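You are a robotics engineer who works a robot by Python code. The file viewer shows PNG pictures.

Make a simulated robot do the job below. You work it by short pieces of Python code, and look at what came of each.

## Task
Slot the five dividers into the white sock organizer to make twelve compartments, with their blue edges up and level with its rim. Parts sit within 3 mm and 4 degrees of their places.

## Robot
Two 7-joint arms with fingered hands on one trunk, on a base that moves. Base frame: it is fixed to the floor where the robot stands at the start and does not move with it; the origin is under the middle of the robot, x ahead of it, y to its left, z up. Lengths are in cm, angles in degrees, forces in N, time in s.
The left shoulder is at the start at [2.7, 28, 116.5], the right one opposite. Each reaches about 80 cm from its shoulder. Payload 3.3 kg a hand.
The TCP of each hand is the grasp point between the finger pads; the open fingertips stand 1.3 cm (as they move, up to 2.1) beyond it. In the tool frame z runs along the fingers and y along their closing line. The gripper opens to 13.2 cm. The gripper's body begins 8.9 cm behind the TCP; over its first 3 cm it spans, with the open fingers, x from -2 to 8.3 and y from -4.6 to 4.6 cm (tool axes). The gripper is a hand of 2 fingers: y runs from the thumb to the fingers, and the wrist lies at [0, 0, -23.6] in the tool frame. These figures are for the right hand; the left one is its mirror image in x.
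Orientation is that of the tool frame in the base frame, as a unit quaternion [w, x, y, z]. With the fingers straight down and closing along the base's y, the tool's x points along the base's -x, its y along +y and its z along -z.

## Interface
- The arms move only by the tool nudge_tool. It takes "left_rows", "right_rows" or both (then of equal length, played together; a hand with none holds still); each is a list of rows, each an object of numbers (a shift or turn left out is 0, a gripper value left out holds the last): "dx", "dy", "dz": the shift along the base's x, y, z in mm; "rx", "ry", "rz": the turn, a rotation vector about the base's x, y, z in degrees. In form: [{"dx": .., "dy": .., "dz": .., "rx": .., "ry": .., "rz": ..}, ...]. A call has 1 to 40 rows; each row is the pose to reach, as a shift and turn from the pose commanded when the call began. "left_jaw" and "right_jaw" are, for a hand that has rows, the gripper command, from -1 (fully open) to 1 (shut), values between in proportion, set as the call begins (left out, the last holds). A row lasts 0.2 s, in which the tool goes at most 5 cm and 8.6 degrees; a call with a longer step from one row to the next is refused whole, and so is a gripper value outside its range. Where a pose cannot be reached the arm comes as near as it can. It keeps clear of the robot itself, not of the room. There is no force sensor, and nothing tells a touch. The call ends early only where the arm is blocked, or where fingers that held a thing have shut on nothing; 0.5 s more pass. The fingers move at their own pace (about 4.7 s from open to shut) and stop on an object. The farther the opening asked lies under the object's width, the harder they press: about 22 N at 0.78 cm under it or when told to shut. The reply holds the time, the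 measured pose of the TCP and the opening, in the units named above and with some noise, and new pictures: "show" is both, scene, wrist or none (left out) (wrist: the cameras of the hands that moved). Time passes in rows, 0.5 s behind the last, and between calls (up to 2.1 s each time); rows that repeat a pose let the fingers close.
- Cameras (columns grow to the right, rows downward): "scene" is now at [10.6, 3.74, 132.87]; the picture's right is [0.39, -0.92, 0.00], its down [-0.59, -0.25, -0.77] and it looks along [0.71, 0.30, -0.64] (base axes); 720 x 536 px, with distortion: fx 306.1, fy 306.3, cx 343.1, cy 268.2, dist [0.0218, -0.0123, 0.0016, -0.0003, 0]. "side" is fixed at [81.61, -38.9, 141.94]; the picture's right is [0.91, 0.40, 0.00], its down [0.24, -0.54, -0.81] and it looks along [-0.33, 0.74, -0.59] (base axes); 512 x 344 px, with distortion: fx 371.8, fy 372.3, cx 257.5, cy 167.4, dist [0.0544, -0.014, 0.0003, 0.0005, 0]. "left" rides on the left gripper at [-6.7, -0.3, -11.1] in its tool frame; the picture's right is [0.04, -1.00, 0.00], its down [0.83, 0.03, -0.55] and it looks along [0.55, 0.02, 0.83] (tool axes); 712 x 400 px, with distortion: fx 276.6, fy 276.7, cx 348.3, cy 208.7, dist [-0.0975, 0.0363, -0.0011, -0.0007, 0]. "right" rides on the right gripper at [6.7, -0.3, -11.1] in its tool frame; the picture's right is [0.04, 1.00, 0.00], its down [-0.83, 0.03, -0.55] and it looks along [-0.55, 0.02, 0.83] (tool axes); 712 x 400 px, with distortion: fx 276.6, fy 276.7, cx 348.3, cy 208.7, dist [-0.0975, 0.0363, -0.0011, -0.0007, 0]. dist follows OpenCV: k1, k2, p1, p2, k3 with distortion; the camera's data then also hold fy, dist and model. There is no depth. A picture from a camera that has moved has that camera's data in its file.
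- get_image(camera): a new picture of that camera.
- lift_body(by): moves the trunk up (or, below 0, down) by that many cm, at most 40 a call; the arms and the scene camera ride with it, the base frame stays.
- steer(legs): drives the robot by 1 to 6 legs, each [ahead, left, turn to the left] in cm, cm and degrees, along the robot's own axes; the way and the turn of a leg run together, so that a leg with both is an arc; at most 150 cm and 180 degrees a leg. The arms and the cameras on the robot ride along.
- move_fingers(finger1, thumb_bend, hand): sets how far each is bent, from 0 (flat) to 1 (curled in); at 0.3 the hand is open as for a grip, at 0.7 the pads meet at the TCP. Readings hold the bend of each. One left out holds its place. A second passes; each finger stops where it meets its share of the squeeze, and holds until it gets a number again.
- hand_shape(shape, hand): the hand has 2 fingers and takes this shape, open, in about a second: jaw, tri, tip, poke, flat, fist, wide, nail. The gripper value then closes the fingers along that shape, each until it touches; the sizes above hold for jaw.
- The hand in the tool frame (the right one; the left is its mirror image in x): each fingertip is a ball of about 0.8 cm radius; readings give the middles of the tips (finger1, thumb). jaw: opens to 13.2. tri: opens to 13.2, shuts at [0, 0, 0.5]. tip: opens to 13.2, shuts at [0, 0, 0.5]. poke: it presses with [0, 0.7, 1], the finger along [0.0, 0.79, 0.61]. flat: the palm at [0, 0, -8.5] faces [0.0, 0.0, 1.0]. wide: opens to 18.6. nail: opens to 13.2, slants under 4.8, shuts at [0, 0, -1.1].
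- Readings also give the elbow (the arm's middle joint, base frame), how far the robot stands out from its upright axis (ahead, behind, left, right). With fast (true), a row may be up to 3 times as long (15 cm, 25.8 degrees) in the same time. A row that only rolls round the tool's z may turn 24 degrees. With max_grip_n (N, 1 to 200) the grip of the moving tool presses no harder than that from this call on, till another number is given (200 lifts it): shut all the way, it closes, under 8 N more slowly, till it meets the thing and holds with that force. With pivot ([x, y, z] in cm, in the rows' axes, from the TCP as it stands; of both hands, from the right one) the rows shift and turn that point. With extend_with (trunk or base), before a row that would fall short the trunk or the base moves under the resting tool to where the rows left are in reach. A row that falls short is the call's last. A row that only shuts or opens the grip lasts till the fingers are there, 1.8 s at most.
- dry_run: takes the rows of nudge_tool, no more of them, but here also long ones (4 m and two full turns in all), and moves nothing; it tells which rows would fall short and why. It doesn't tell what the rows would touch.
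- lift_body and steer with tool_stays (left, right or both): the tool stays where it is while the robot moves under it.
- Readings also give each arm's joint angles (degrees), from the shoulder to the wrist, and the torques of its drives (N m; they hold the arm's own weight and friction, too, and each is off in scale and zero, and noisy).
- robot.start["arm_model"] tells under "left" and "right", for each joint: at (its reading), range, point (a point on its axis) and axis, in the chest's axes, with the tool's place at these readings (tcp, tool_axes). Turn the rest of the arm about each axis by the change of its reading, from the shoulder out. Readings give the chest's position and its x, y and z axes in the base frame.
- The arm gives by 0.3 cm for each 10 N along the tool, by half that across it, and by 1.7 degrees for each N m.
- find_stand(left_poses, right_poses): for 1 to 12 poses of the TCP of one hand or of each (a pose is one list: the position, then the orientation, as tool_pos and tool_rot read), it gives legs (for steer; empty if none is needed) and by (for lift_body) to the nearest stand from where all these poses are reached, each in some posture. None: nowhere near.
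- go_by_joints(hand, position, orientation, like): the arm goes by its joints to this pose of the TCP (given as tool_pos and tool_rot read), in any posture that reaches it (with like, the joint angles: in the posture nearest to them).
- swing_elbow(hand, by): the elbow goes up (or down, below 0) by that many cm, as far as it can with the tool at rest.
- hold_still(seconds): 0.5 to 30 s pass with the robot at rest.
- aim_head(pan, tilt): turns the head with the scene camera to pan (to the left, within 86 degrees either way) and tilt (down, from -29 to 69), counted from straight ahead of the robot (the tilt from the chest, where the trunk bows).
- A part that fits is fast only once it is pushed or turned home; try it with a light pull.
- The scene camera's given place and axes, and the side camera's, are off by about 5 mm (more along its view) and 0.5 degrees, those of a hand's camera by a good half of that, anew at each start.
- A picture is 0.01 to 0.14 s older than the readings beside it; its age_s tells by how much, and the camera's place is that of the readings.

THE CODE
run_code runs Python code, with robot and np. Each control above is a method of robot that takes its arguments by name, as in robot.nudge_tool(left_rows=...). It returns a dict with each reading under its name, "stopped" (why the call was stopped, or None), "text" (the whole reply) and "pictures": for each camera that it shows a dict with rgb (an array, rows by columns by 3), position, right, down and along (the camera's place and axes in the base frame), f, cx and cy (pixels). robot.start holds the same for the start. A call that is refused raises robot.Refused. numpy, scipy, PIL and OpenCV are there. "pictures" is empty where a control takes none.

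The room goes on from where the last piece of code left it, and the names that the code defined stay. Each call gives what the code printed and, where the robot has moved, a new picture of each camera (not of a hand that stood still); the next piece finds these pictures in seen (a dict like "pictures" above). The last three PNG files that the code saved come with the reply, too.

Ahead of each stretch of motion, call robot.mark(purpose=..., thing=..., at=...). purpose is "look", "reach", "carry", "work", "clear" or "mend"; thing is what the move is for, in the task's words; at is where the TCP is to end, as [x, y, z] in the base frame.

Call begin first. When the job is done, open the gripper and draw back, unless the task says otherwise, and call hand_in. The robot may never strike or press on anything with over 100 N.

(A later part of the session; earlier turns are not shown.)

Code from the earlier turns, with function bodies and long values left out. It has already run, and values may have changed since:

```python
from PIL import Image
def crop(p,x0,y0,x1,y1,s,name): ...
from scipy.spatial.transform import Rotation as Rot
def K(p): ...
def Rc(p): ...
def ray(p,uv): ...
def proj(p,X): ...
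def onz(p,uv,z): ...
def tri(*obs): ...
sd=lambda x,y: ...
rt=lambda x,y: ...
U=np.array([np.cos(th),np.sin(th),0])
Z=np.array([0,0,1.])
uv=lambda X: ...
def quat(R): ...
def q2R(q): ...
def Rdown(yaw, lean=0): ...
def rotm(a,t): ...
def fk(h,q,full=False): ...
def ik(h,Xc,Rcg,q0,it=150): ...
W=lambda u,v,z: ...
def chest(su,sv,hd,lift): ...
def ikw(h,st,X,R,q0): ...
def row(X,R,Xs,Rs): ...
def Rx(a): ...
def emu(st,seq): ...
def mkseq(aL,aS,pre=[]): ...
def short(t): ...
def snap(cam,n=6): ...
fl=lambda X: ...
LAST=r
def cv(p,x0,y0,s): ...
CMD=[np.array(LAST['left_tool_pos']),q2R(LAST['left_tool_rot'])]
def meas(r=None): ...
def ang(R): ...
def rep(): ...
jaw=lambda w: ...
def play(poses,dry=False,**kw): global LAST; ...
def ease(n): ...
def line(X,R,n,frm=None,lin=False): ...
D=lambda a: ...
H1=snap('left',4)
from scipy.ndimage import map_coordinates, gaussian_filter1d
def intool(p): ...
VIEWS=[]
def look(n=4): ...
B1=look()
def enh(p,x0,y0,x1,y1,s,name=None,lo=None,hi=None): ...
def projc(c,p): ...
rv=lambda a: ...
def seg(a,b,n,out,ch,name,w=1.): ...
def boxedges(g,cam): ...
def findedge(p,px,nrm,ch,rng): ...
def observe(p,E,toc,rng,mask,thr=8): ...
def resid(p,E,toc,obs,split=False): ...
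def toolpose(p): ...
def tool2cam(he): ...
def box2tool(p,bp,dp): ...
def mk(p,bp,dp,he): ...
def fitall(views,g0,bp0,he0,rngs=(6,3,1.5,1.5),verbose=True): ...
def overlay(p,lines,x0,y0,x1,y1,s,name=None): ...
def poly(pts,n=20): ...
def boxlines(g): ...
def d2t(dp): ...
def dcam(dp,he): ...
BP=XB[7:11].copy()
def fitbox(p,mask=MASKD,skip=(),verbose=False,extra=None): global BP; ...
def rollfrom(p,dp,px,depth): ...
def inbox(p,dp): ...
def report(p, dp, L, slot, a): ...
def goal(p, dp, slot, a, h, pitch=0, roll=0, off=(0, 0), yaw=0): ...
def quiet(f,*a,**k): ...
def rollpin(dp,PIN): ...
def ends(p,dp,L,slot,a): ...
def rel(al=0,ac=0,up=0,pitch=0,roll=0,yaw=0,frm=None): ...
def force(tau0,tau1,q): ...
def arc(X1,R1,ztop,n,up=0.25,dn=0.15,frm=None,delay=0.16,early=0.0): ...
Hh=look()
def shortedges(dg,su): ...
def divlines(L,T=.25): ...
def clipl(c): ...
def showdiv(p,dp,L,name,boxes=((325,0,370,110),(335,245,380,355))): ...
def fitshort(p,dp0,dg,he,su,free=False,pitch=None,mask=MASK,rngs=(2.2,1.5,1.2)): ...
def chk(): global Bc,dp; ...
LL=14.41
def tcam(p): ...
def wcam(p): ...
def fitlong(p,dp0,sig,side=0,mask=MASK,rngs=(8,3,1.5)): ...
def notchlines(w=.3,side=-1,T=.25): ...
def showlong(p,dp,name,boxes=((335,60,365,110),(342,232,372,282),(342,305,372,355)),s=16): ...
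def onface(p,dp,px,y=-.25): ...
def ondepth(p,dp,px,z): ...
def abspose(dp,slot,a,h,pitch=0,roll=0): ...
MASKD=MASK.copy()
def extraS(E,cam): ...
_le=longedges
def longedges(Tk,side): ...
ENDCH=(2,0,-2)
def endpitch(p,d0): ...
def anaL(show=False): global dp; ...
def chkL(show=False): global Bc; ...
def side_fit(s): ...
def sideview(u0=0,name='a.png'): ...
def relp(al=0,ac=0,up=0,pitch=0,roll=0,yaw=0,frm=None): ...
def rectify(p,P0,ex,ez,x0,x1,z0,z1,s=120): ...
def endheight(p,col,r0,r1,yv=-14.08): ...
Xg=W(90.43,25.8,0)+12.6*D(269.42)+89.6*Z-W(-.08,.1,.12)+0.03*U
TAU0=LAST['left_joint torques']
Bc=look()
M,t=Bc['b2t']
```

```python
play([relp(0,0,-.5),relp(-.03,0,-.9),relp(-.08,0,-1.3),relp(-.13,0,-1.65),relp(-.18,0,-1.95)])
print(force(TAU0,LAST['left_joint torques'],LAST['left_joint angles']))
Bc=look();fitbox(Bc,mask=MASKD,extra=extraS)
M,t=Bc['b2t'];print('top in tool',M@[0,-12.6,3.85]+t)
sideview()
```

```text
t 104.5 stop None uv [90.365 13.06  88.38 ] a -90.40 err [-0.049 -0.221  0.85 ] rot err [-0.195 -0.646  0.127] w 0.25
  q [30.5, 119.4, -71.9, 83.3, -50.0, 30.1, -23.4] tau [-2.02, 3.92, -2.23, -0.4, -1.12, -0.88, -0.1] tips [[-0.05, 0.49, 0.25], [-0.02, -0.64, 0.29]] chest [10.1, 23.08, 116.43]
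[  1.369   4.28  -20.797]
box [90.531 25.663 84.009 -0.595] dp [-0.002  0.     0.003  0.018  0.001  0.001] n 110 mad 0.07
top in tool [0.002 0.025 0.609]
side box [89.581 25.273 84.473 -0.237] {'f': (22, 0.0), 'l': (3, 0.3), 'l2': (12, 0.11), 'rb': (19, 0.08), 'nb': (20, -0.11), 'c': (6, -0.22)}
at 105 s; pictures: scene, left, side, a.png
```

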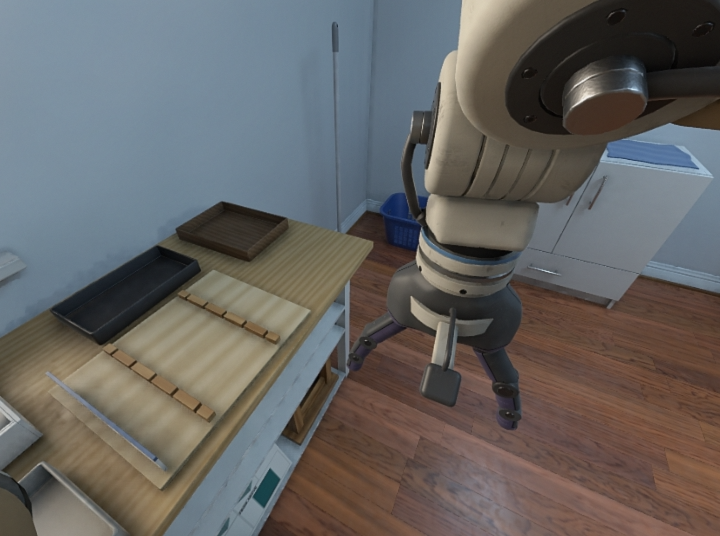

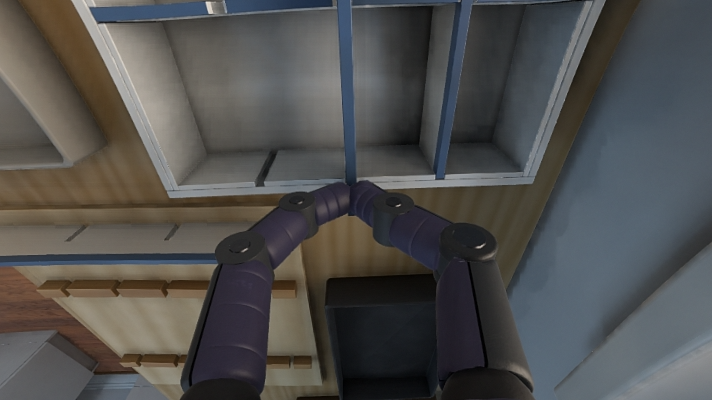

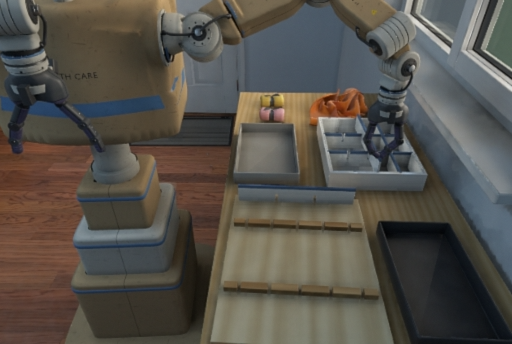

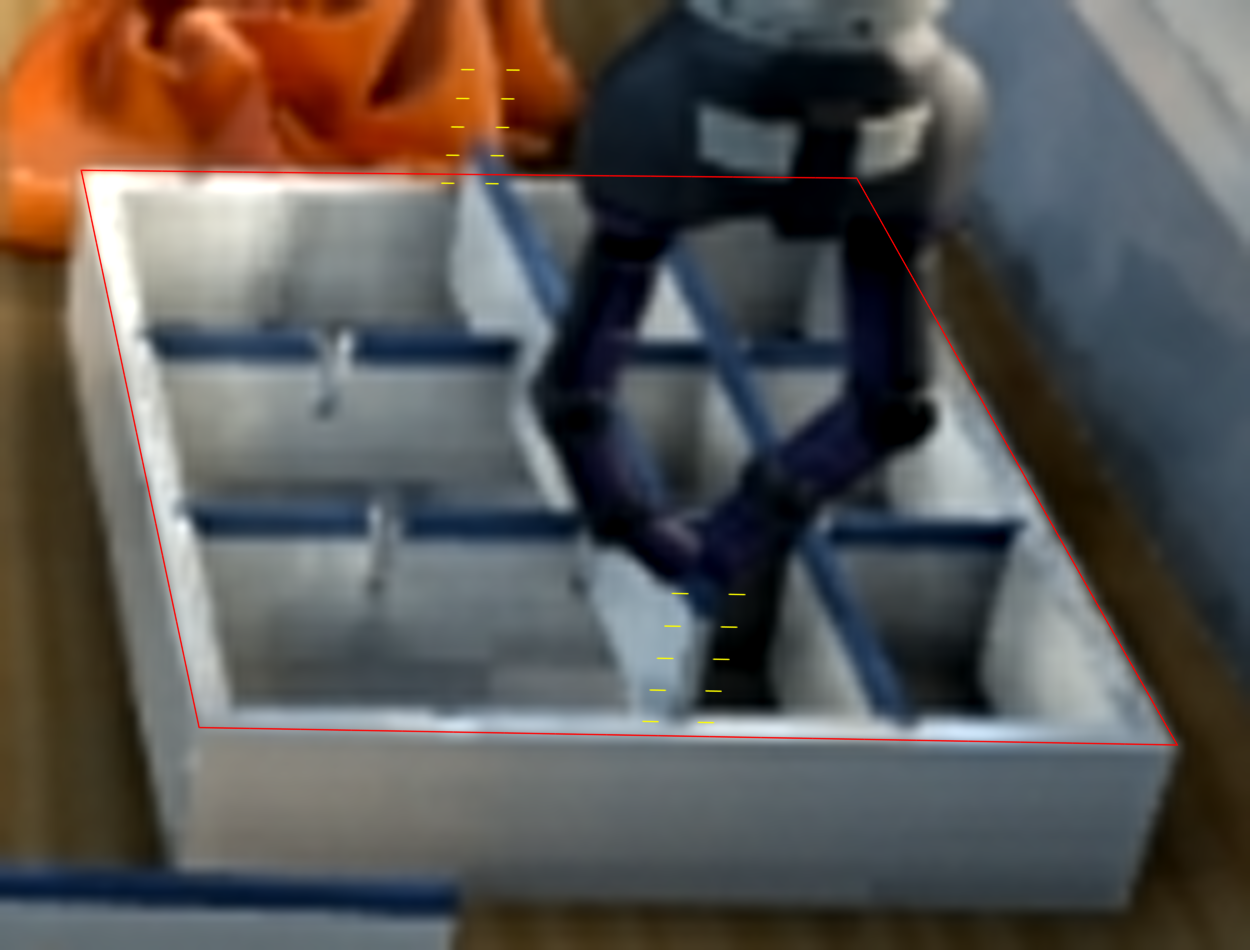

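```python
play([relp(-.06,0,-.3),relp(-.12,0,-.65)])
print(force(TAU0,LAST['left_joint torques'],LAST['left_joint angles']))
Bc=look();fitbox(Bc,mask=MASKD,extra=extraS)
M,t=Bc['b2t'];print('top in tool',M@[0,-12.6,3.85]+t)
sideview()
```

```text
t 105.5 stop stopped in row 2 (left hand): the held thing left the tool; the commanded pose is now the measured one uv [90.261 13.384 87.07 ] a -90.39 err [-0.154 -0.016  0.19 ] rot err [ 0.124 -0.297  0.121] w 0.0
  q [31.4, 118.4, -73.8, 83.9, -48.9, 28.7, -22.9] tau [0.25, 10.28, 2.68, -3.08, 0.01, 0.07, -0.16] tips [[-0.06, 0.57, 0.49], [0.04, -0.61, 0.35]] chest [10.42, 23.38, 116.49]
time: 105.5
left_tool_pos: [78.35, 46.77, 87.07]
left_tool_rot: [0.007, 0.829, -0.559, 0.015]
left_gripper_width: 0.0
left_shape: jaw
left_bend: [0.71, 0.7]
left_fingertips: [[-0.06, 0.57, 0.49], [0.04, -0.61, 0.35]]
left_joint angles: [31.4, 118.4, -73.8, 83.9, -48.9, 28.7, -22.9]
left_joint torques: [0.25, 10.28, 2.68, -3.08, 0.01, 0.07, -0.16]
left_elbow: [58.37, 49.91, 126.81]
right_tool_pos: [24.46, -0.3, 104.39]
right_tool_rot: [-0.001, 0.53, 0.848, 0.0]
right_gripper_width: 13.17
right_shape: jaw
right_bend: [0.3, 0.3]
right_fingertips: [[-0.06, 7.45, 0.5], [-0.04, -7.41, 0.56]]
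right_joint angles: [130.4, -13.6, -88.9, 85.6, -83.8, 37.7, 101.7]
right_joint torques: [9.9, 4.35, 4.09, -2.53, -0.04, 0.08, -0.04]
right_elbow: [3.79, -5.72, 133.61]
left joints allow a turn about the tool's z of: [210.0, -210.0]
trunk travel left (down, up): [-44.6, 31.5]
robot x, y, heading: [9.58, 24.06, -63.9]
stands out: [32.8, 28.9, 77.1, 33.9]
chest position: [10.42, 23.38, 116.49]
chest axes: [[0.4356, -0.8994, -0.0366], [0.8999, 0.436, -0.0031], [0.0187, -0.0316, 0.9993]]
head pan, tilt: [23.2, 39.6]
stopped in row 2 (left hand): the held thing left the tool; the commanded pose is now the measured one
[ 0.955  0.313 -1.344]
box [90.436 25.733 84.034 -0.552] dp [-0.001 -0.001  0.012 -0.022 -0.042  0.002] n 109 mad 0.09
top in tool [ 0.271 -0.051 -0.831]
side box [89.575 25.304 84.461 -0.13 ] {'f': (23, -0.0), 'l': (6, 0.17), 'l2': (12, 0.12), 'rb': (19, 0.08), 'nb': (20, -0.08), 'c': (6, -0.25)}
at 105 s; pictures: scene, left, side, a.png
```

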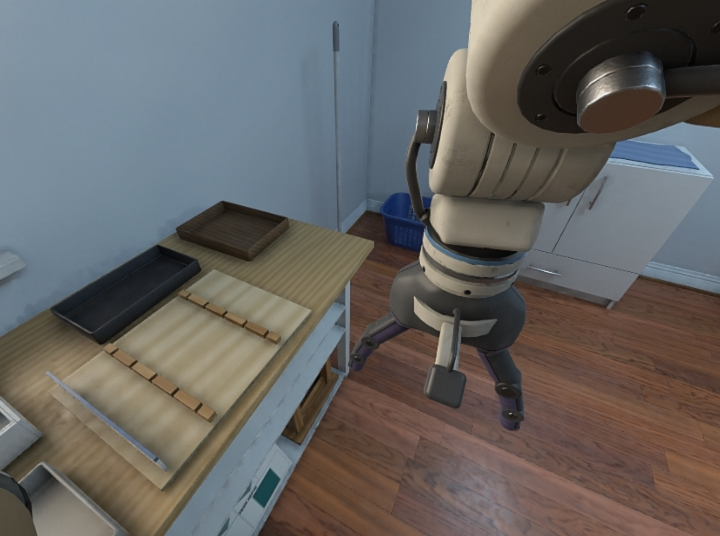

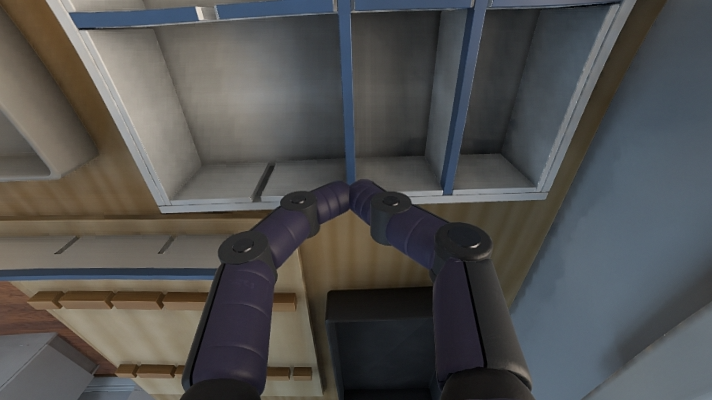

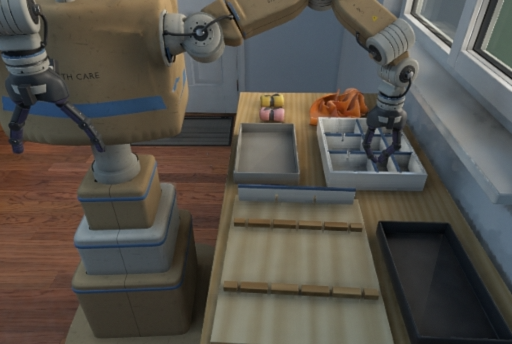

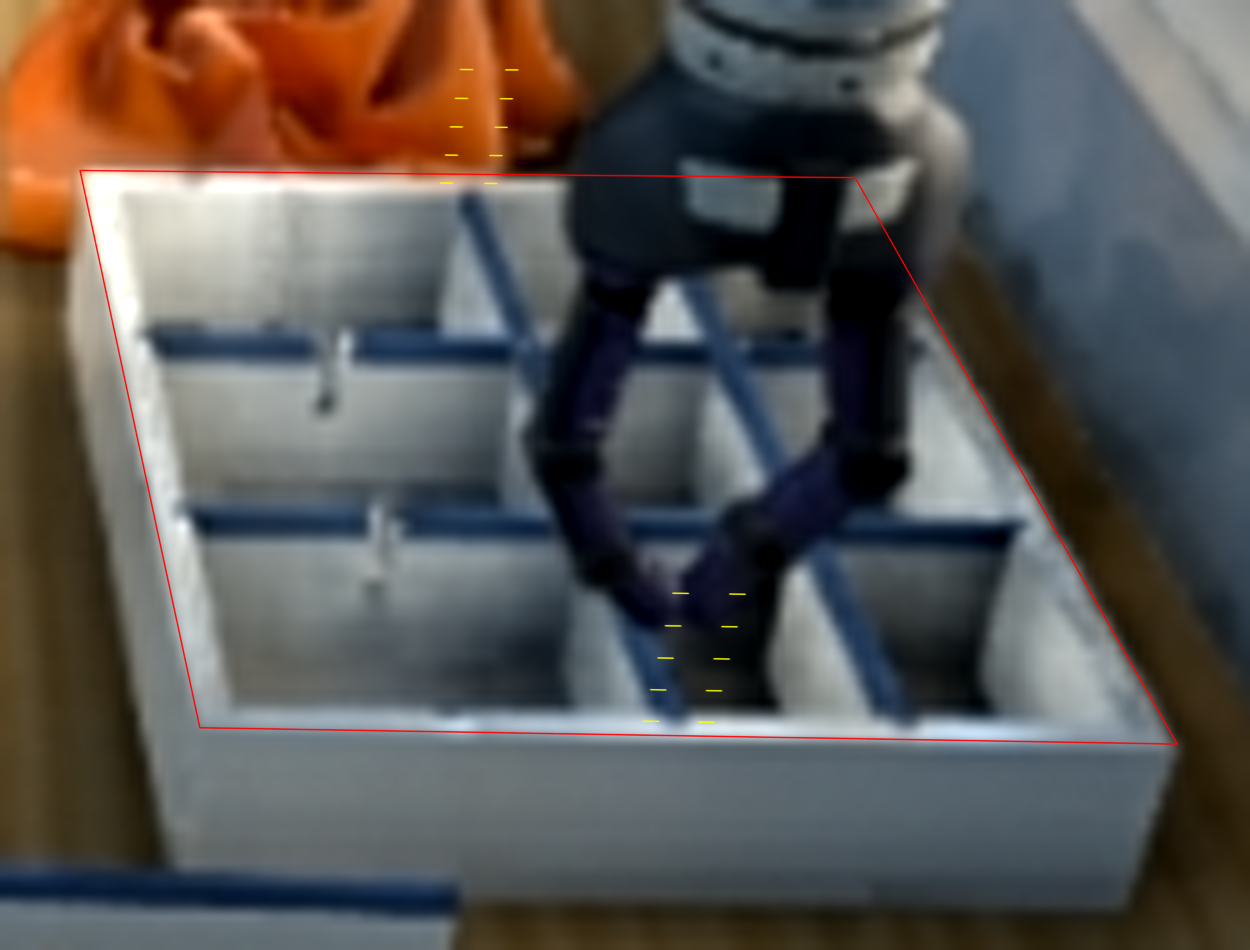

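```python
ERR=W(-.1,.08,.1)
CMD[0]=meas()[0]-ERR
print(uv(onz(*cv(wcam(Hh),200,0,3)(400,1066),83.9)),uv(onz(*cv(wcam(H1),200,0,3)(728,1019),84.0)),uv(onz(*cv(wcam(B1),480,0,5)(254,255),83.96)))
G=W(68.78,4.9,83.96)-2.05*Z
ps=arc(G+4.5*Z-ERR,Rx(178.2),88,17,up=.3,dn=.3,delay=0)
t_=play(ps+[(G,Rx(178.2)),(G+7*Z,Rx(178.2)),(W(84.6,26,88),Rx(269.4)@rv([-4,0,0])),(W(84.6,26,81.5),Rx(269.4)@rv([-4,0,0]))],dry=True);print(t_)
if 'every row' in t_:
    robot.mark(purpose='reach',thing='third long divider',at=fl(G))
    play(ps,left_jaw=jaw(2.6));H11=look()
    BOT=None;X,R=toolpose(H11);dp=fitlong(H11,[0.25,-.05,X[2]-83.96,0,-np.degrees(np.arcsin(R[2,0])),0],[1,1,.02,.01,.02,2])
```

```text
[83.28   4.613 83.9  ] [54.355  5.691 84.   ] [83.004  4.864 83.96 ]
every row is in reach
left fingertips at the last pose, as now bent (base frame): [[67.7, 56.2, 81.1], [68.7, 56.6, 81.1]]
t 109.8 stop None uv [68.754  4.975 86.26 ] a 178.47 err [-0.126  0.155 -0.05 ] rot err [-0.112  0.024  0.266] w 2.59
  q [18.2, 120.5, -45.4, 136.0, -51.2, 3.1, -64.3] tau [3.02, 8.41, 2.42, -0.35, 0.04, -0.16, -0.12] tips [[0.06, 2.08, 0.55], [0.05, -2.17, 0.47]] chest [10.49, 23.33, 116.47]
[ 0.216 -0.008  2.349  0.    -0.029  0.267  0.553] {'t-1': (54, 0.02, 0.2), 't1': (78, 0.0, 0.1), 'end': (3, 0.01, 0.02)}
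at 110 s; pictures: scene, left, side
```

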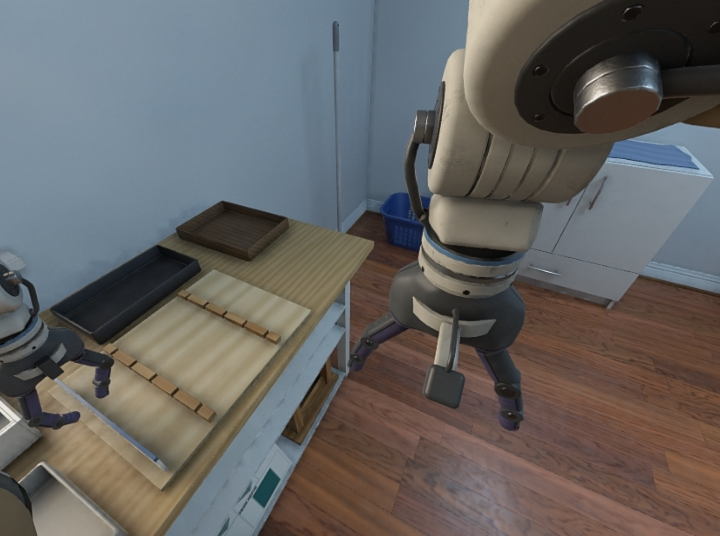

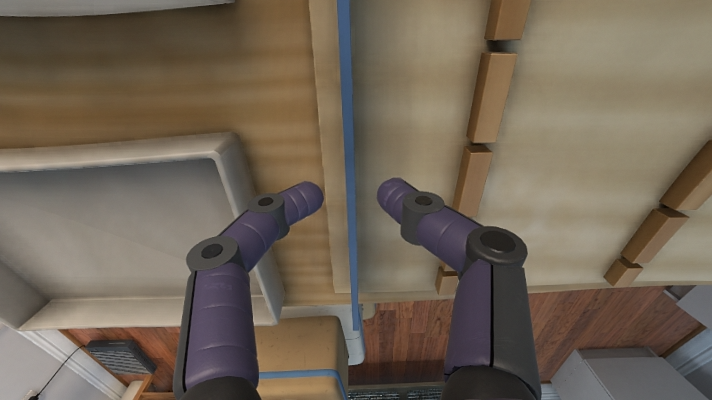

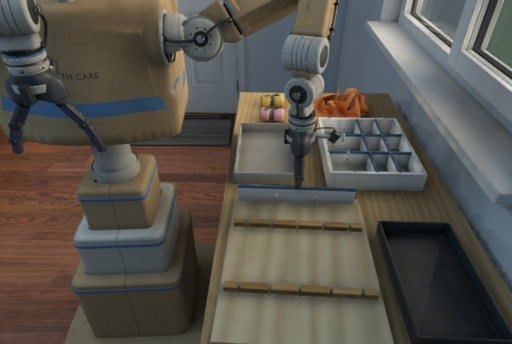

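```python
play(line(*rel(0,.03,-4.55),5))
H12=look()
X,R=toolpose(H12);dp=fitlong(H12,[0.25,-.05,X[2]-83.96,0,-np.degrees(np.arcsin(R[2,0])),0],[1,1,.02,.01,.02,2]);dpre=dp.copy()
if abs(dp[1]+.04)<.25:
    play([(CMD[0].copy(),CMD[1])],left_jaw=1)
    H13=look()
    crop(np.hstack([H12['rgb'][:,300:420],H13['rgb'][:,300:420]]),0,0,240,400,3,'a.png')
```

```text
t 111.0 stop None uv [68.561  5.163 81.92 ] a 178.33 err [-0.32   0.313  0.16 ] rot err [-0.336  0.072  0.133] w 2.59
  q [15.2, 113.0, -49.6, 132.8, -48.9, -5.2, -66.8] tau [2.5, 7.99, 3.06, -0.24, -0.15, -0.19, -0.07] tips [[0.06, 2.08, 0.55], [0.05, -2.17, 0.47]] chest [10.51, 23.33, 116.47]
[ 0.244 -0.068 -2.059 -0.    -0.075  0.238  0.544] {'t-1': (44, -0.02, 0.2), 't1': (82, -0.04, 0.12), 'end': (3, 0.0, 0.04)}
t 112.8 stop None uv [68.568  5.128 81.94 ] a 178.47 err [-0.313  0.278  0.18 ] rot err [-0.472 -0.016  0.266] w 0.18
  q [15.2, 113.0, -49.6, 132.9, -48.9, -5.2, -66.8] tau [2.87, 8.57, 2.69, 0.1, -0.09, -0.03, -0.12] tips [[-0.01, 0.75, 0.51], [0.03, -0.74, 0.43]] chest [10.5, 23.33, 116.47]
at 113 s; pictures: scene, left, side, a.png
```

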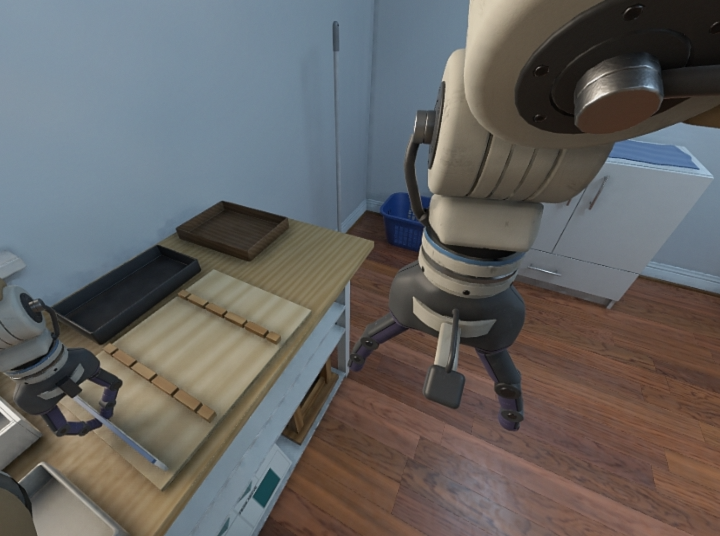

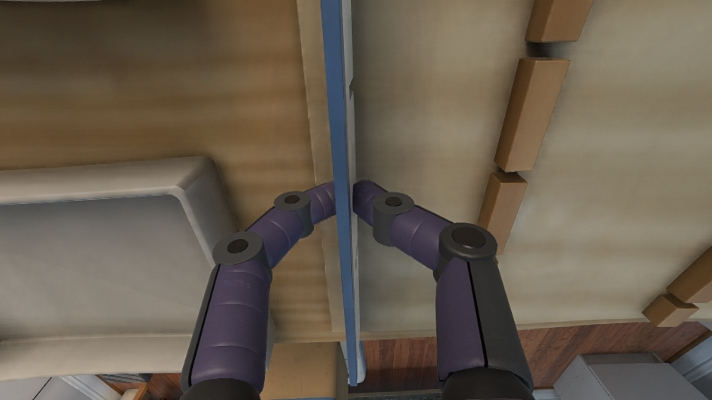

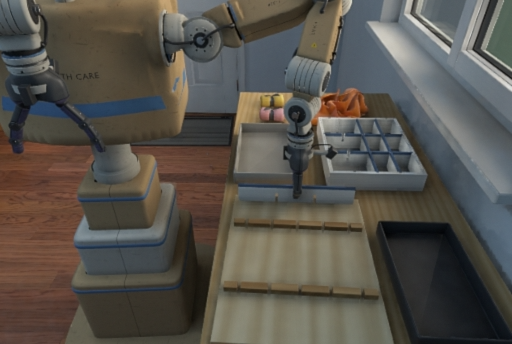

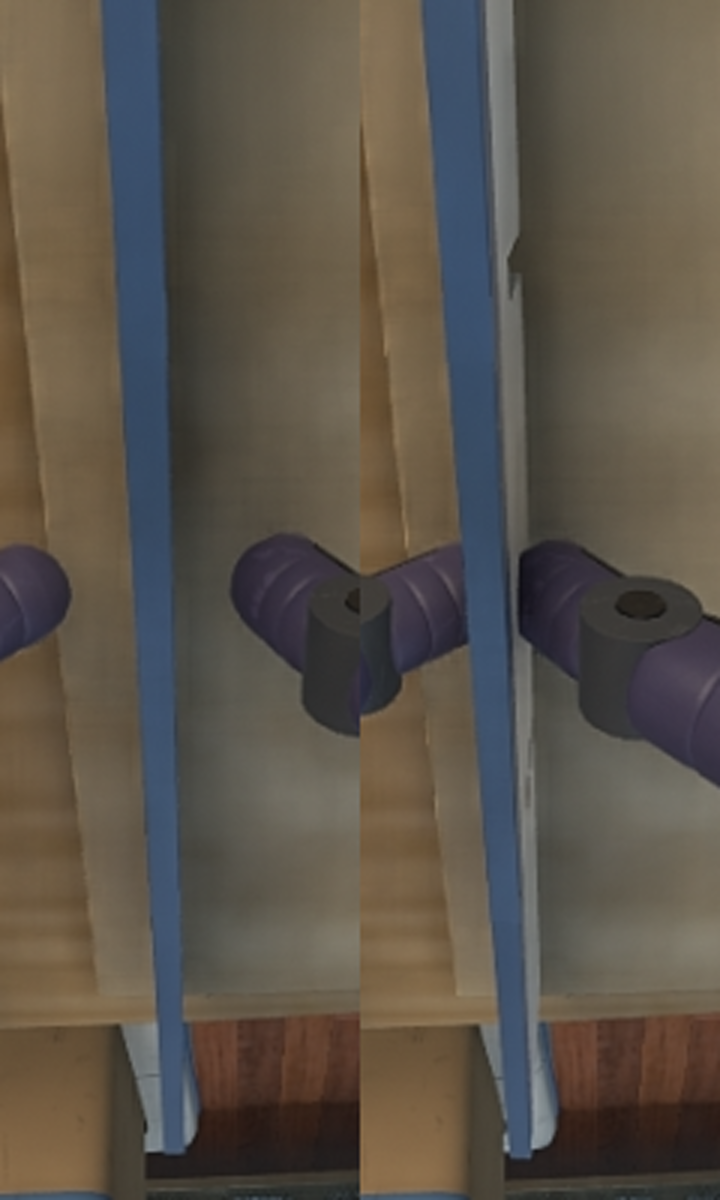

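```python
def longedges(Tk,side):
    E=_le(Tk,side)
    for e in E:
        if e['name']=='end':e['ch']=ENDCH
        if e['name'].startswith('bot'):e['P'][:,2]=4.1
        if e['name'] in('n1','n-1'):e['P'][:,2]-=.25
    return E
NOTCH=True;BOT=[(-7.5,-5.4),(-4.2,-.5),(5.5,13.5)]
dp=fitlong(H13,[.24,.3,dpre[2]-.08,5,dpre[4]-.1,.24],[1,1,.07,3,.15,2],side=-1,rngs=(3,2,1.5));dpH=dp.copy()
showlong(H13,dp,'b.png',s=10)
NOTCH=False;BOT=[(-7.5,-5.8),(-3.8,-.5),(6,13.5)]
BP[:]=[90.44,25.8,84.0,-0.58];ERR=W(-.1,.15,.15)
slot=np.array([-5.8,0,0]);d_=dp.copy();d_[3]-=.4
Xe,Re=abspose(d_,slot,270,0.9,pitch=-.2);Re=rv([0,0,-.15])@Re
robot.mark(purpose='carry',thing='third long divider',at=fl(Xe-5.9*Z))
ps=arc(Xe,Re,89.5,24,up=.28,dn=.25,delay=.24,early=.07)
t_=play(ps,dry=True);print(t_,max(np.degrees(Rot.from_matrix(a[1]@b[1].T).magnitude()) for a,b in zip(ps[1:],ps)))
if 'every row' in t_ and abs(dp[0]-.2)<.3:
    play(ps);TAU0=LAST['left_joint torques'];chkL(True)
```

```text
[ 0.14   0.305 -2.207  5.119 -0.09   0.183  0.49 ] {'t-1': (81, 0.02, 0.12), 't1': (79, 0.0, 0.08), 'end': (3, 0.06, 0.03), 'bot0': (20, -0.02, 0.05), 'bot1': (20, 0.0, 0.05), 'bot2': (20, 0.01, 0.07), 'n-1': (4, -0.24, 0.06), 'n1': (4, -0.65, 0.41)}
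every row is in reach
left fingertips at the last pose, as now bent (base frame): [[67.7, 56.0, 87.2], [69.1, 56.6, 87.1]] 8.257733533366997
t 117.9 stop None uv [84.812 26.143 87.69 ] a -90.47 err [-0.051  0.308  0.164] rot err [ 0.482 -0.299 -0.133] w 0.16
  q [42.6, 132.6, -95.8, 94.7, -44.7, 30.6, -32.5] tau [-2.59, 8.12, 2.07, -2.65, -0.04, -0.06, -0.11] tips [[-0.01, 0.75, 0.51], [0.03, -0.74, 0.43]] chest [10.25, 23.38, 116.44]
[ 0.142  0.308 -2.208  5.396 -0.128  0.189  0.492] {'t-1': (81, -0.02, 0.1), 't1': (75, -0.03, 0.13), 'end': (3, 0.01, 0.01), 'bot0': (20, 0.02, 0.05), 'bot1': (20, 0.01, 0.03), 'bot2': (20, -0.03, 0.06)}
box [90.375 25.905 84.019 -0.592] dp [ 0.001 -0.001  0.007  0.012  0.04   0.004] n 120 mad 0.09
   +x bottom along -0.050 across -0.174 height over rim 0.701
   -x bottom along -0.048 across -0.196 height over rim 1.022
   +x top along 0.006 across -0.079 height over rim 5.700
   -x top along 0.008 across -0.101 height over rim 6.020
   rot [ 1.093 -0.637  0.049]
   F [0. 0. 0.]
at 118 s; pictures: scene, left, side, b.png, a.png
```

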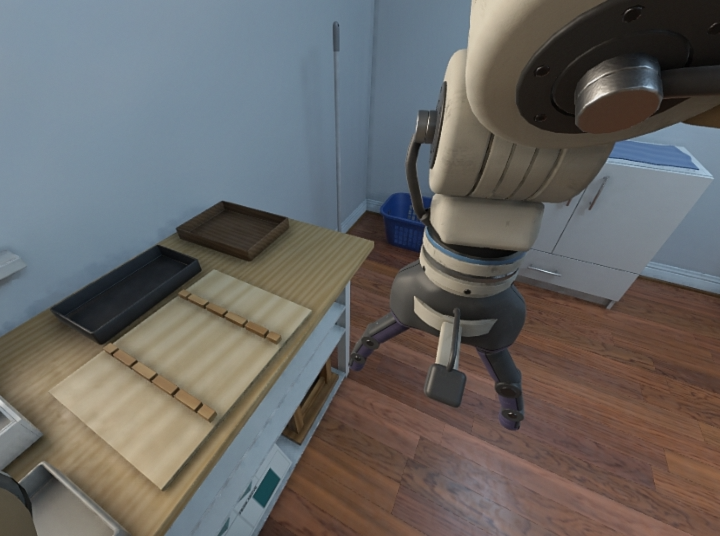

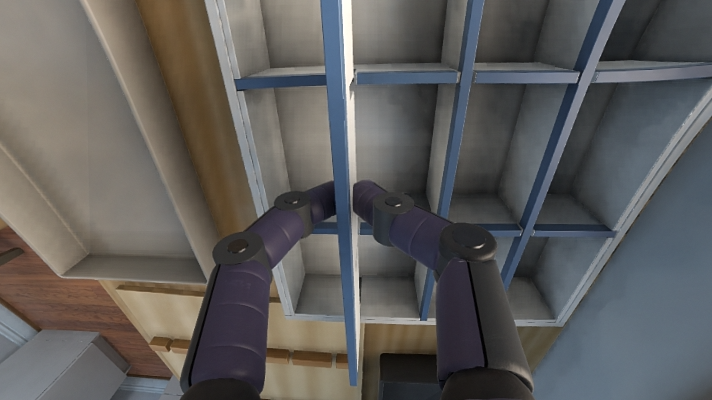

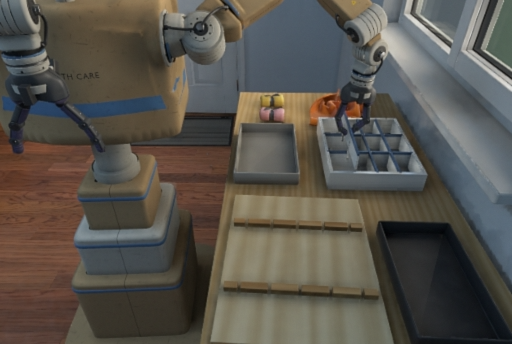

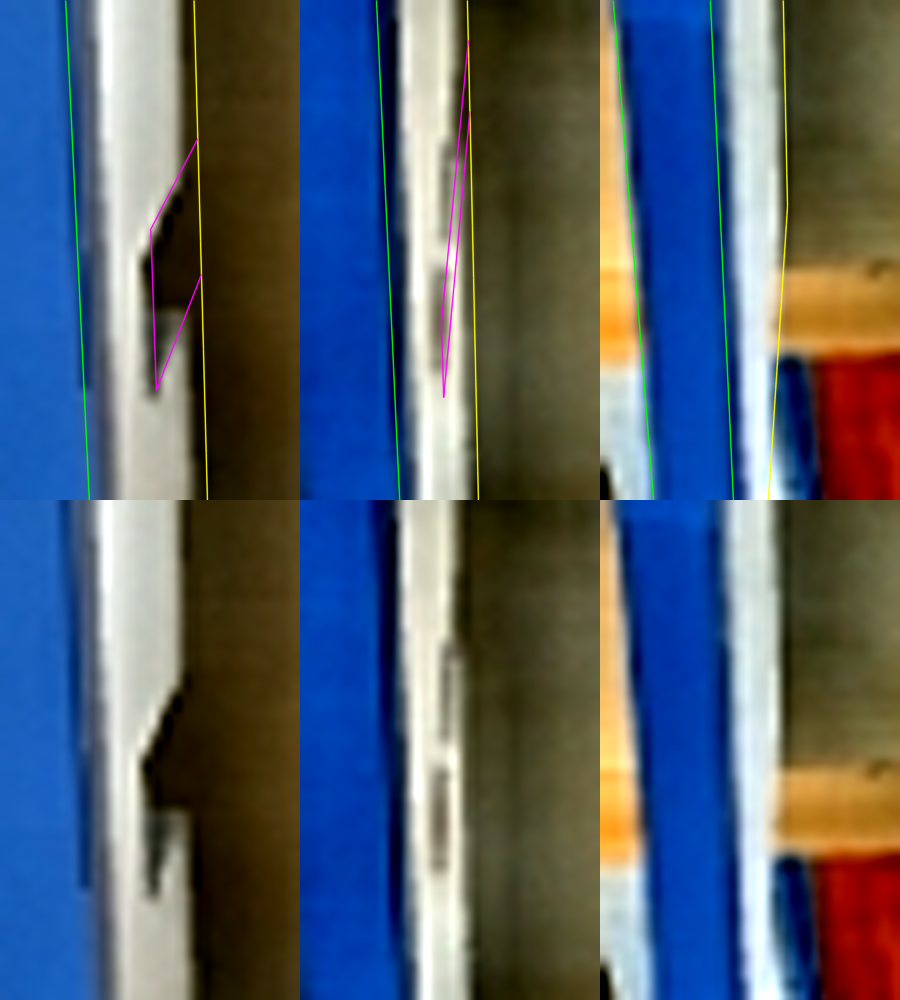

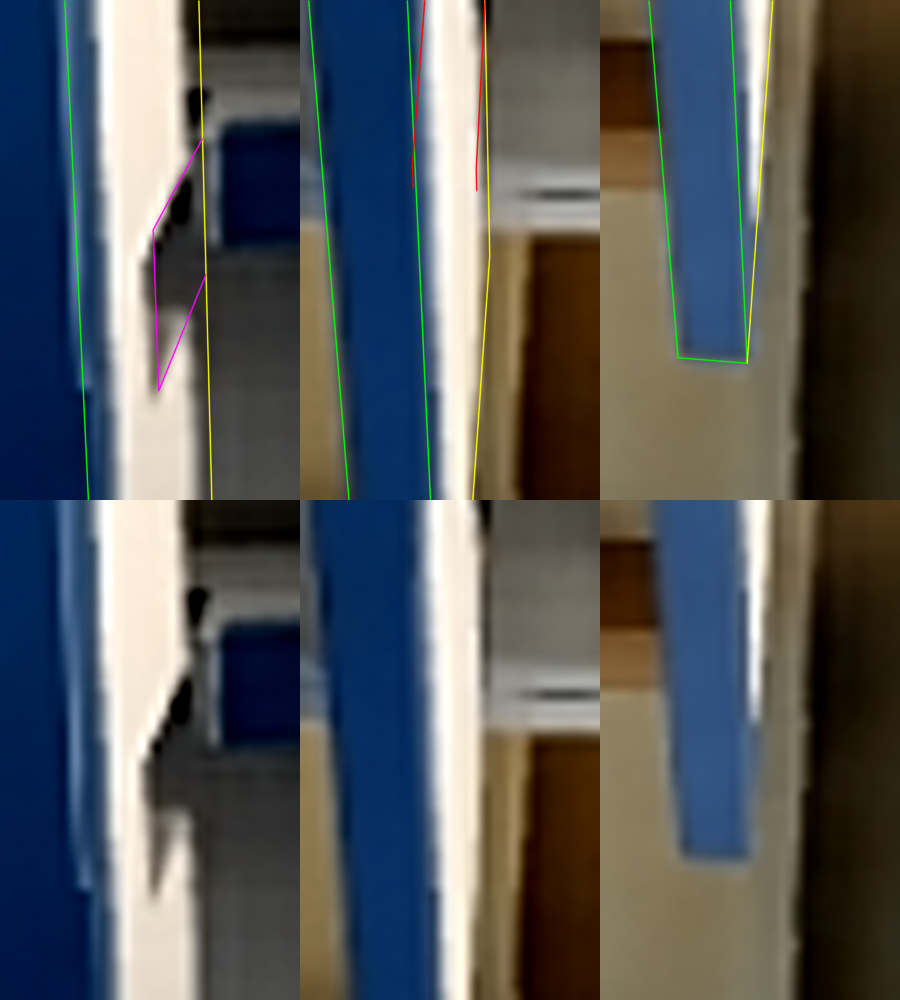

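```python
def longedges(Tk,side):
    E=_le(Tk,side)
    for e in E:
        if e['name']=='end':e['ch']=ENDCH
    return E
NOTCH=True;BOT=[(-7.5,-5.4),(-4.2,-.5),(5.5,13.5)]
dpH=fitlong(H13,[.24,.3,dpre[2]-.08,4,dpre[4]-.1,.24],[1,1,.07,3,.15,2],side=-1,rngs=(3,2,1.5));dp=dpH.copy()
NOTCH=False;BOT=[(-7.5,-5.8),(-3.8,-.5),(6,13.5)]
anaL();p_free=dp[4]
e=np.mean(ends(Bc,dp,LL,slot,270),0);print(e)
al,ac=-.6*e[0],-.65*(e[1]+.01)
play([rel(al,ac,-.3,pitch=.2),rel(al,ac,-.6,pitch=.35),rel(al,ac,-.8,pitch=.35)])
chkL(True)
```

```text
[ 0.244  0.299 -2.177  4.163 -0.138  0.185  0.504] {'t-1': (81, 0.01, 0.13), 't1': (79, -0.0, 0.08), 'end': (3, 0.04, 0.02), 'bot0': (20, -0.01, 0.05), 'bot1': (20, 0.01, 0.05), 'bot2': (20, 0.01, 0.08), 'n-1': (4, -0.09, 0.06), 'n1': (4, -0.21, 0.21)}
[ 0.247  0.302 -2.179  4.387 -0.182  0.189  0.507] {'t-1': (81, -0.01, 0.1), 't1': (75, -0.03, 0.14), 'end': (3, 0.0, 0.01), 'bot0': (20, 0.02, 0.05), 'bot1': (20, 0.02, 0.04), 'bot2': (20, -0.03, 0.07)}
box [90.375 25.905 84.019 -0.592] dp [ 0.001 -0.001  0.007  0.012  0.04   0.004] n 120 mad 0.09
   +x bottom along 0.049 across -0.088 height over rim 0.656
   -x bottom along 0.051 across -0.112 height over rim 1.003
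   +x top along 0.110 across -0.081 height over rim 5.655
   -x top along 0.112 across -0.105 height over rim 6.003
   rot [ 0.083 -0.691  0.047]
   F [0. 0. 0.]
[ 0.05  -0.1    0.829]
t 118.9 stop None uv [84.742 25.999 86.91 ] a -90.39 err [-0.063  0.116  0.184] rot err [ 0.294 -0.114 -0.075] w 0.16
  q [43.7, 131.7, -97.4, 94.2, -43.8, 30.5, -32.6] tau [-2.59, 7.98, 2.12, -3.03, -0.09, -0.09, -0.07] tips [[-0.01, 0.75, 0.51], [0.03, -0.74, 0.43]] chest [10.24, 23.39, 116.44]
[ 0.246  0.303 -2.178  4.389 -0.174  0.2    0.508] {'t-1': (81, -0.01, 0.09), 't1': (74, -0.02, 0.15), 'end': (3, -0.0, 0.01), 'bot0': (20, 0.02, 0.05), 'bot1': (20, 0.01, 0.04), 'bot2': (20, -0.03, 0.08)}
box [90.379 25.864 84.036 -0.537] dp [ 0.001 -0.002  0.013 -0.002  0.077  0.007] n 112 mad 0.09
   +x bottom along 0.146 across 0.031 height over rim 0.011
   -x bottom along 0.146 across -0.007 height over rim 0.058
   +x top along 0.154 across 0.013 height over rim 5.011
   -x top along 0.154 across -0.025 height over rim 5.058
   rot [-0.208 -0.093  0.077]
   F [ 0.765  0.122 -0.675]
at 119 s; pictures: scene, left, side, a.png
```

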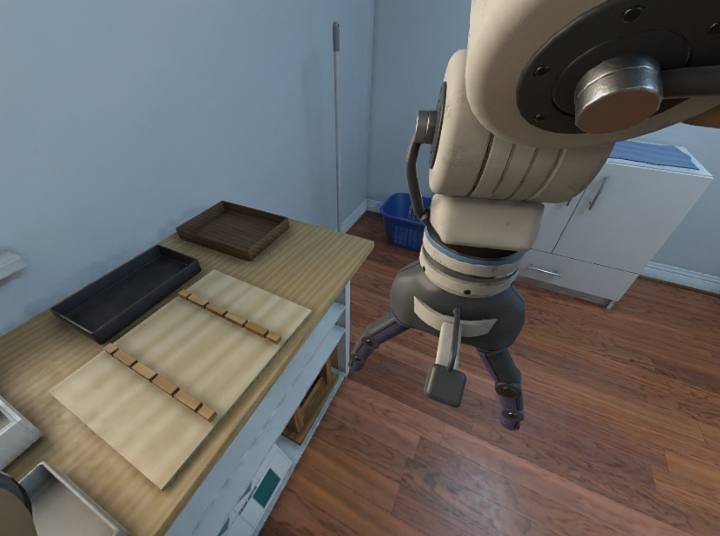

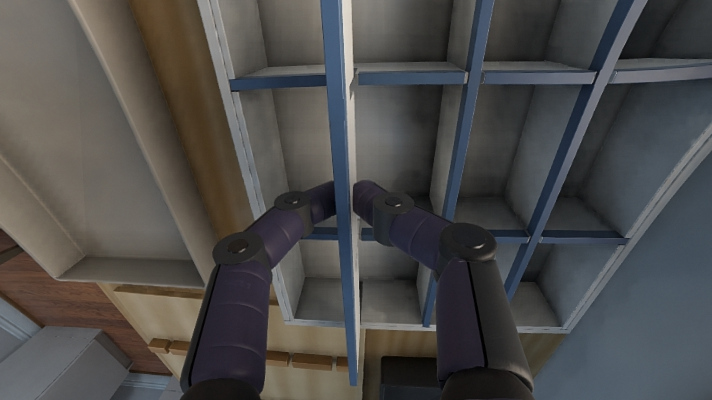

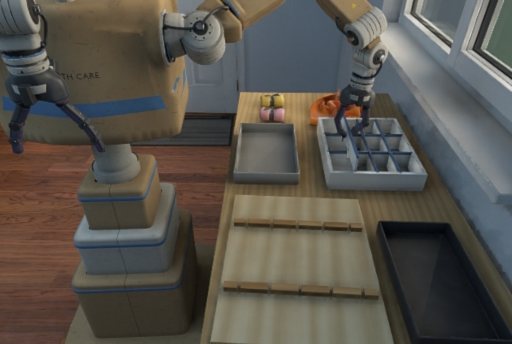

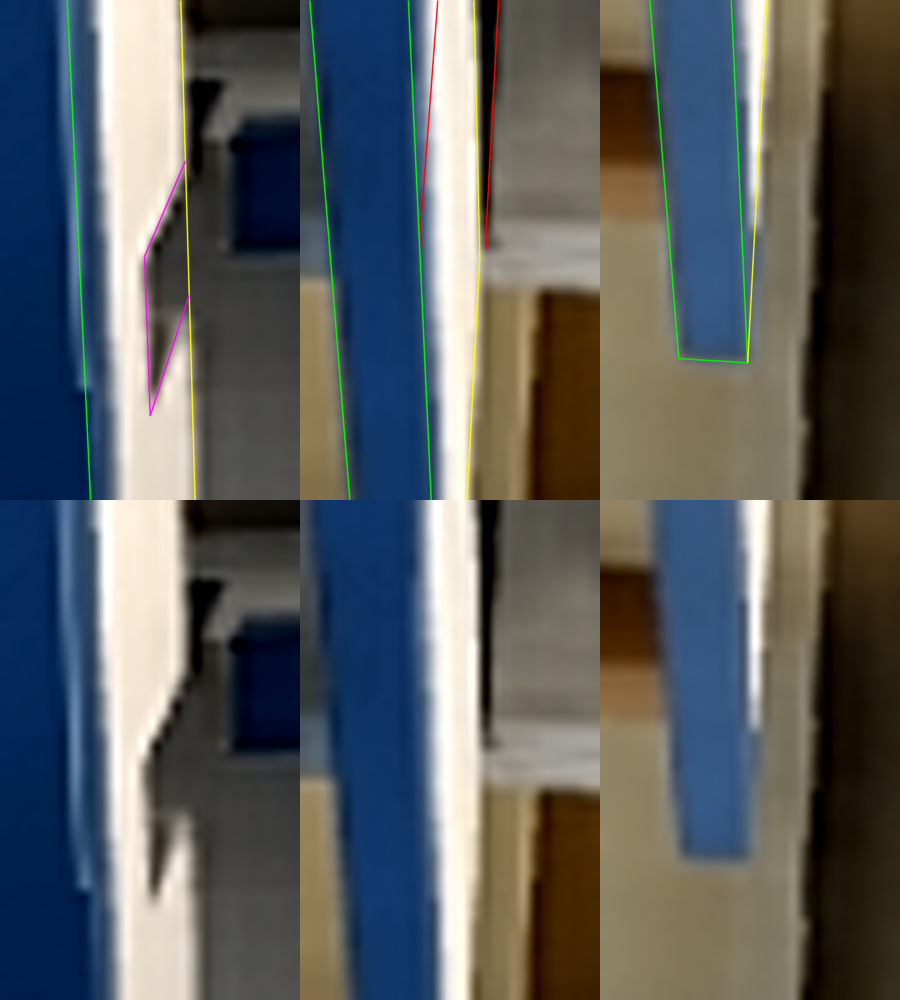

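```python
robot.mark(purpose='work',thing='third long divider',at=fl(CMD[0]-5.1*Z))
play([rel(-.11,-.01,-.05),rel(-.11,-.01,-.3),rel(-.11,-.01,-.6)]);chkL()
def feed(steps):
    for d in steps:
        e=np.array(ends(Bc,dp,LL,slot,270));m=e.mean(0)
        if abs(dp[4]-p_free)>.45 or abs(m[0])>.11 or np.abs(e[:,1]).max()>.1:print('halt');return False
        al,ac=-.6*(m[0]-.005),-.5*m[1]
        n=max(2,int(np.ceil(d/.45)));play([rel(al,ac,-d*(i+1)/n) for i in range(n)]);chkL()
    return True
feed([.7,.9,.7])
```

```text
t 119.7 stop None uv [84.614 26.084 86.2  ] a -90.45 err [-0.201  0.091  0.074] rot err [ 0.196 -0.174 -0.135] w 0.16
  q [44.4, 131.0, -98.6, 93.7, -43.2, 30.0, -32.7] tau [-3.02, 7.95, 2.32, -2.79, -0.11, -0.08, -0.09] tips [[-0.01, 0.75, 0.51], [0.03, -0.74, 0.43]] chest [10.25, 23.39, 116.44]
[ 0.247  0.303 -2.179  4.397 -0.189  0.191  0.507] {'t-1': (81, -0.02, 0.1), 't1': (72, -0.01, 0.08), 'end': (3, 0.02, 0.02), 'bot0': (20, 0.01, 0.05), 'bot1': (20, 0.01, 0.04), 'bot2': (20, -0.01, 0.07)}
box [90.31  25.79  83.98  -0.588] dp [-0.    -0.001 -0.007 -0.084  0.011  0.001] n 112 mad 0.07
   +x bottom along 0.007 across 0.018 height over rim -0.603
   -x bottom along 0.007 across -0.017 height over rim -0.541
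   +x top along 0.017 across -0.006 height over rim 4.397
   -x top along 0.017 across -0.040 height over rim 4.459
   rot [-0.273 -0.123  0.068]
   F [0.219 0.047 0.003]
t 120.6 stop None uv [84.744 26.215 85.41 ] a -90.45 err [-0.072  0.22  -0.016] rot err [ 0.291 -0.11  -0.139] w 0.16
  q [45.1, 130.2, -99.7, 93.5, -42.5, 29.2, -32.5] tau [-2.43, 8.13, 2.53, -2.05, 0.27, 0.11, -0.02] tips [[-0.01, 0.75, 0.51], [0.03, -0.74, 0.43]] chest [10.24, 23.4, 116.44]
[ 0.177  0.305 -2.177  4.392  1.387  0.273  0.511] {'t-1': (81, -0.02, 0.08), 't1': (74, -0.03, 0.17), 'end': (3, -0.02, 0.05), 'bot0': (20, 0.03, 0.05), 'bot1': (20, 0.01, 0.02), 'bot2': (20, -0.06, 0.07)}
box [90.399 25.909 83.97  -0.59 ] dp [ 0.001  0.    -0.011 -0.083  0.029  0.003] n 109 mad 0.08
   +x bottom along 0.090 across 0.003 height over rim -0.917
   -x bottom along 0.100 across -0.001 height over rim -1.648
   +x top along -0.037 across -0.016 height over rim 4.081
   -x top along -0.027 across -0.020 height over rim 3.350
   rot [-0.222  1.454  0.011]
   F [-0.994 -1.179  1.451]
halt
at 121 s; pictures: scene, left, side
```

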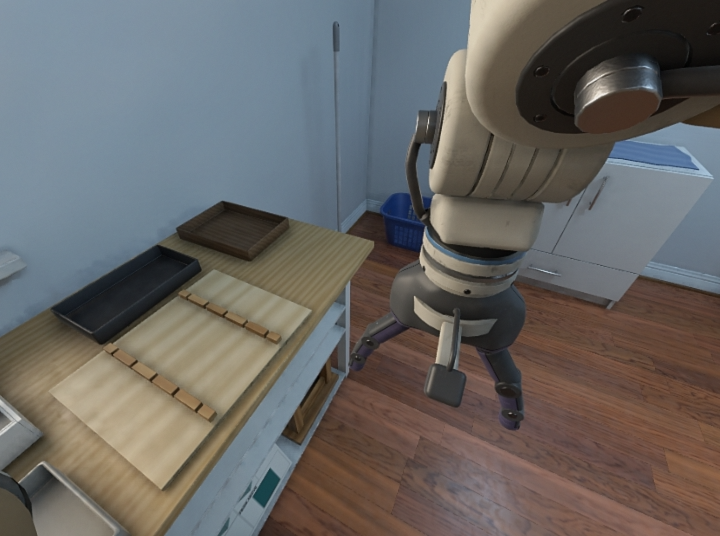

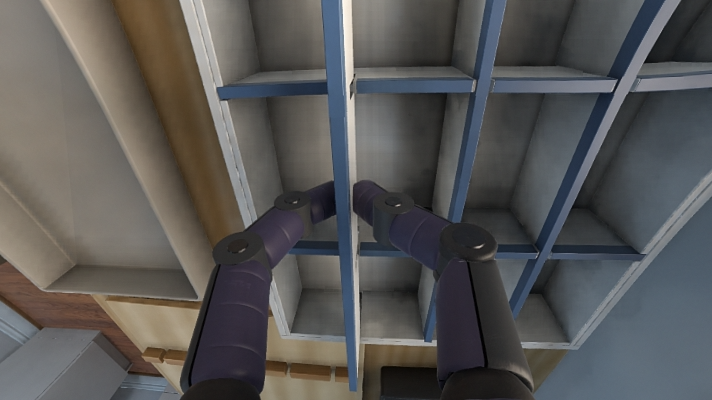

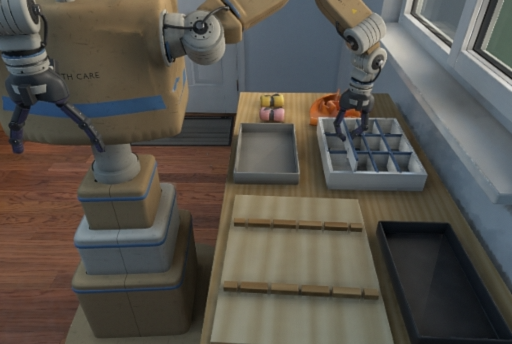

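```python
play([rel(-.08,0,0)]);chkL()
```

```text
t 121.1 stop None uv [84.78  26.276 85.45 ] a -90.45 err [-0.036  0.201  0.024] rot err [ 0.196 -0.174 -0.135] w 0.16
  q [45.3, 130.1, -100.0, 93.4, -42.4, 29.3, -32.6] tau [-3.49, 8.34, 2.29, -2.29, -0.33, -0.11, -0.07] tips [[-0.01, 0.75, 0.51], [0.03, -0.74, 0.43]] chest [10.25, 23.38, 116.44]
[ 0.268  0.3   -2.176  4.316 -0.686  0.147  0.511] {'t-1': (81, 0.0, 0.12), 't1': (71, -0.02, 0.21), 'end': (3, -0.01, 0.05), 'bot0': (20, 0.02, 0.05), 'bot1': (20, 0.02, 0.03), 'bot2': (19, -0.06, 0.16)}
box [90.38  25.855 84.028 -0.539] dp [ 0.001 -0.001  0.01  -0.096  0.018  0.002] n 107 mad 0.08
   +x bottom along -0.055 across 0.006 height over rim -1.503
   -x bottom along -0.054 across -0.047 height over rim -1.218
   +x top along -0.006 across -0.022 height over rim 3.497
   -x top along -0.005 across -0.075 height over rim 3.781
   rot [-0.316 -0.566  0.105]
   F [-1.153  0.365  1.847]
at 121 s; pictures: scene, side
```

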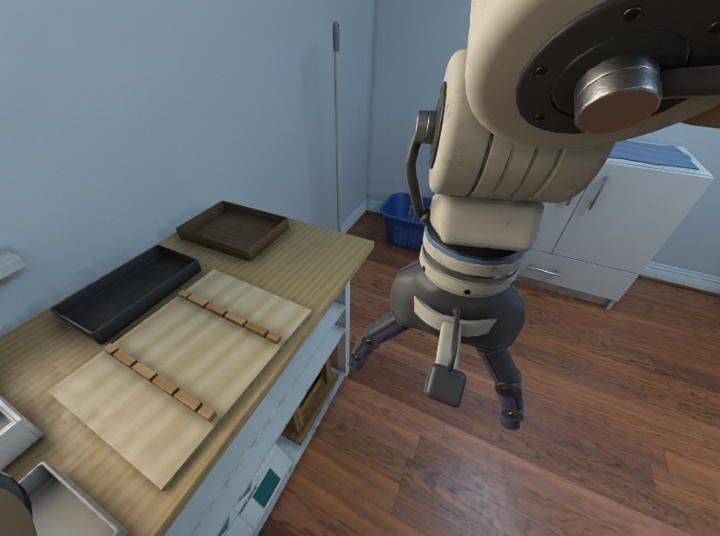

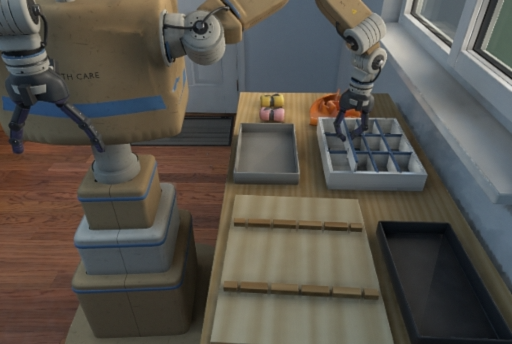

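```python
play([rel(.03,.02,-.4),rel(.03,.02,-.85)]);chkL()
if abs(dp[4]-p_free)<.6:feed([.9])
```

```text
t 121.8 stop None uv [84.61  26.151 84.68 ] a -90.54 err [-0.186  0.107  0.104] rot err [ 0.224 -0.018 -0.231] w 0.16
  q [46.0, 129.1, -101.3, 92.8, -41.7, 28.7, -32.5] tau [-3.7, 8.61, 1.14, -3.45, -0.67, -1.15, -0.09] tips [[-0.01, 0.75, 0.51], [0.03, -0.74, 0.43]] chest [10.31, 23.3, 116.43]
[ 0.384  0.291 -2.177  3.951 -3.356 -0.068  0.512] {'t-1': (80, -0.02, 0.09), 't1': (63, -0.01, 0.2), 'end': (3, -0.01, 0.01), 'bot0': (20, 0.03, 0.07), 'bot1': (20, -0.02, 0.05), 'bot2': (18, -0.04, 0.11)}
box [90.298 25.848 83.984 -0.556] dp [ 0.    -0.001 -0.006  0.01   0.039  0.004] n 103 mad 0.08
   +x bottom along -0.146 across 0.024 height over rim -2.916
   -x bottom along -0.099 across -0.040 height over rim -1.272
   +x top along 0.140 across -0.039 height over rim 2.075
   -x top along 0.187 across -0.103 height over rim 3.719
   rot [-0.732 -3.27   0.106]
   F [ 1.882  3.188 -2.162]
at 122 s; pictures: scene, left, side
```

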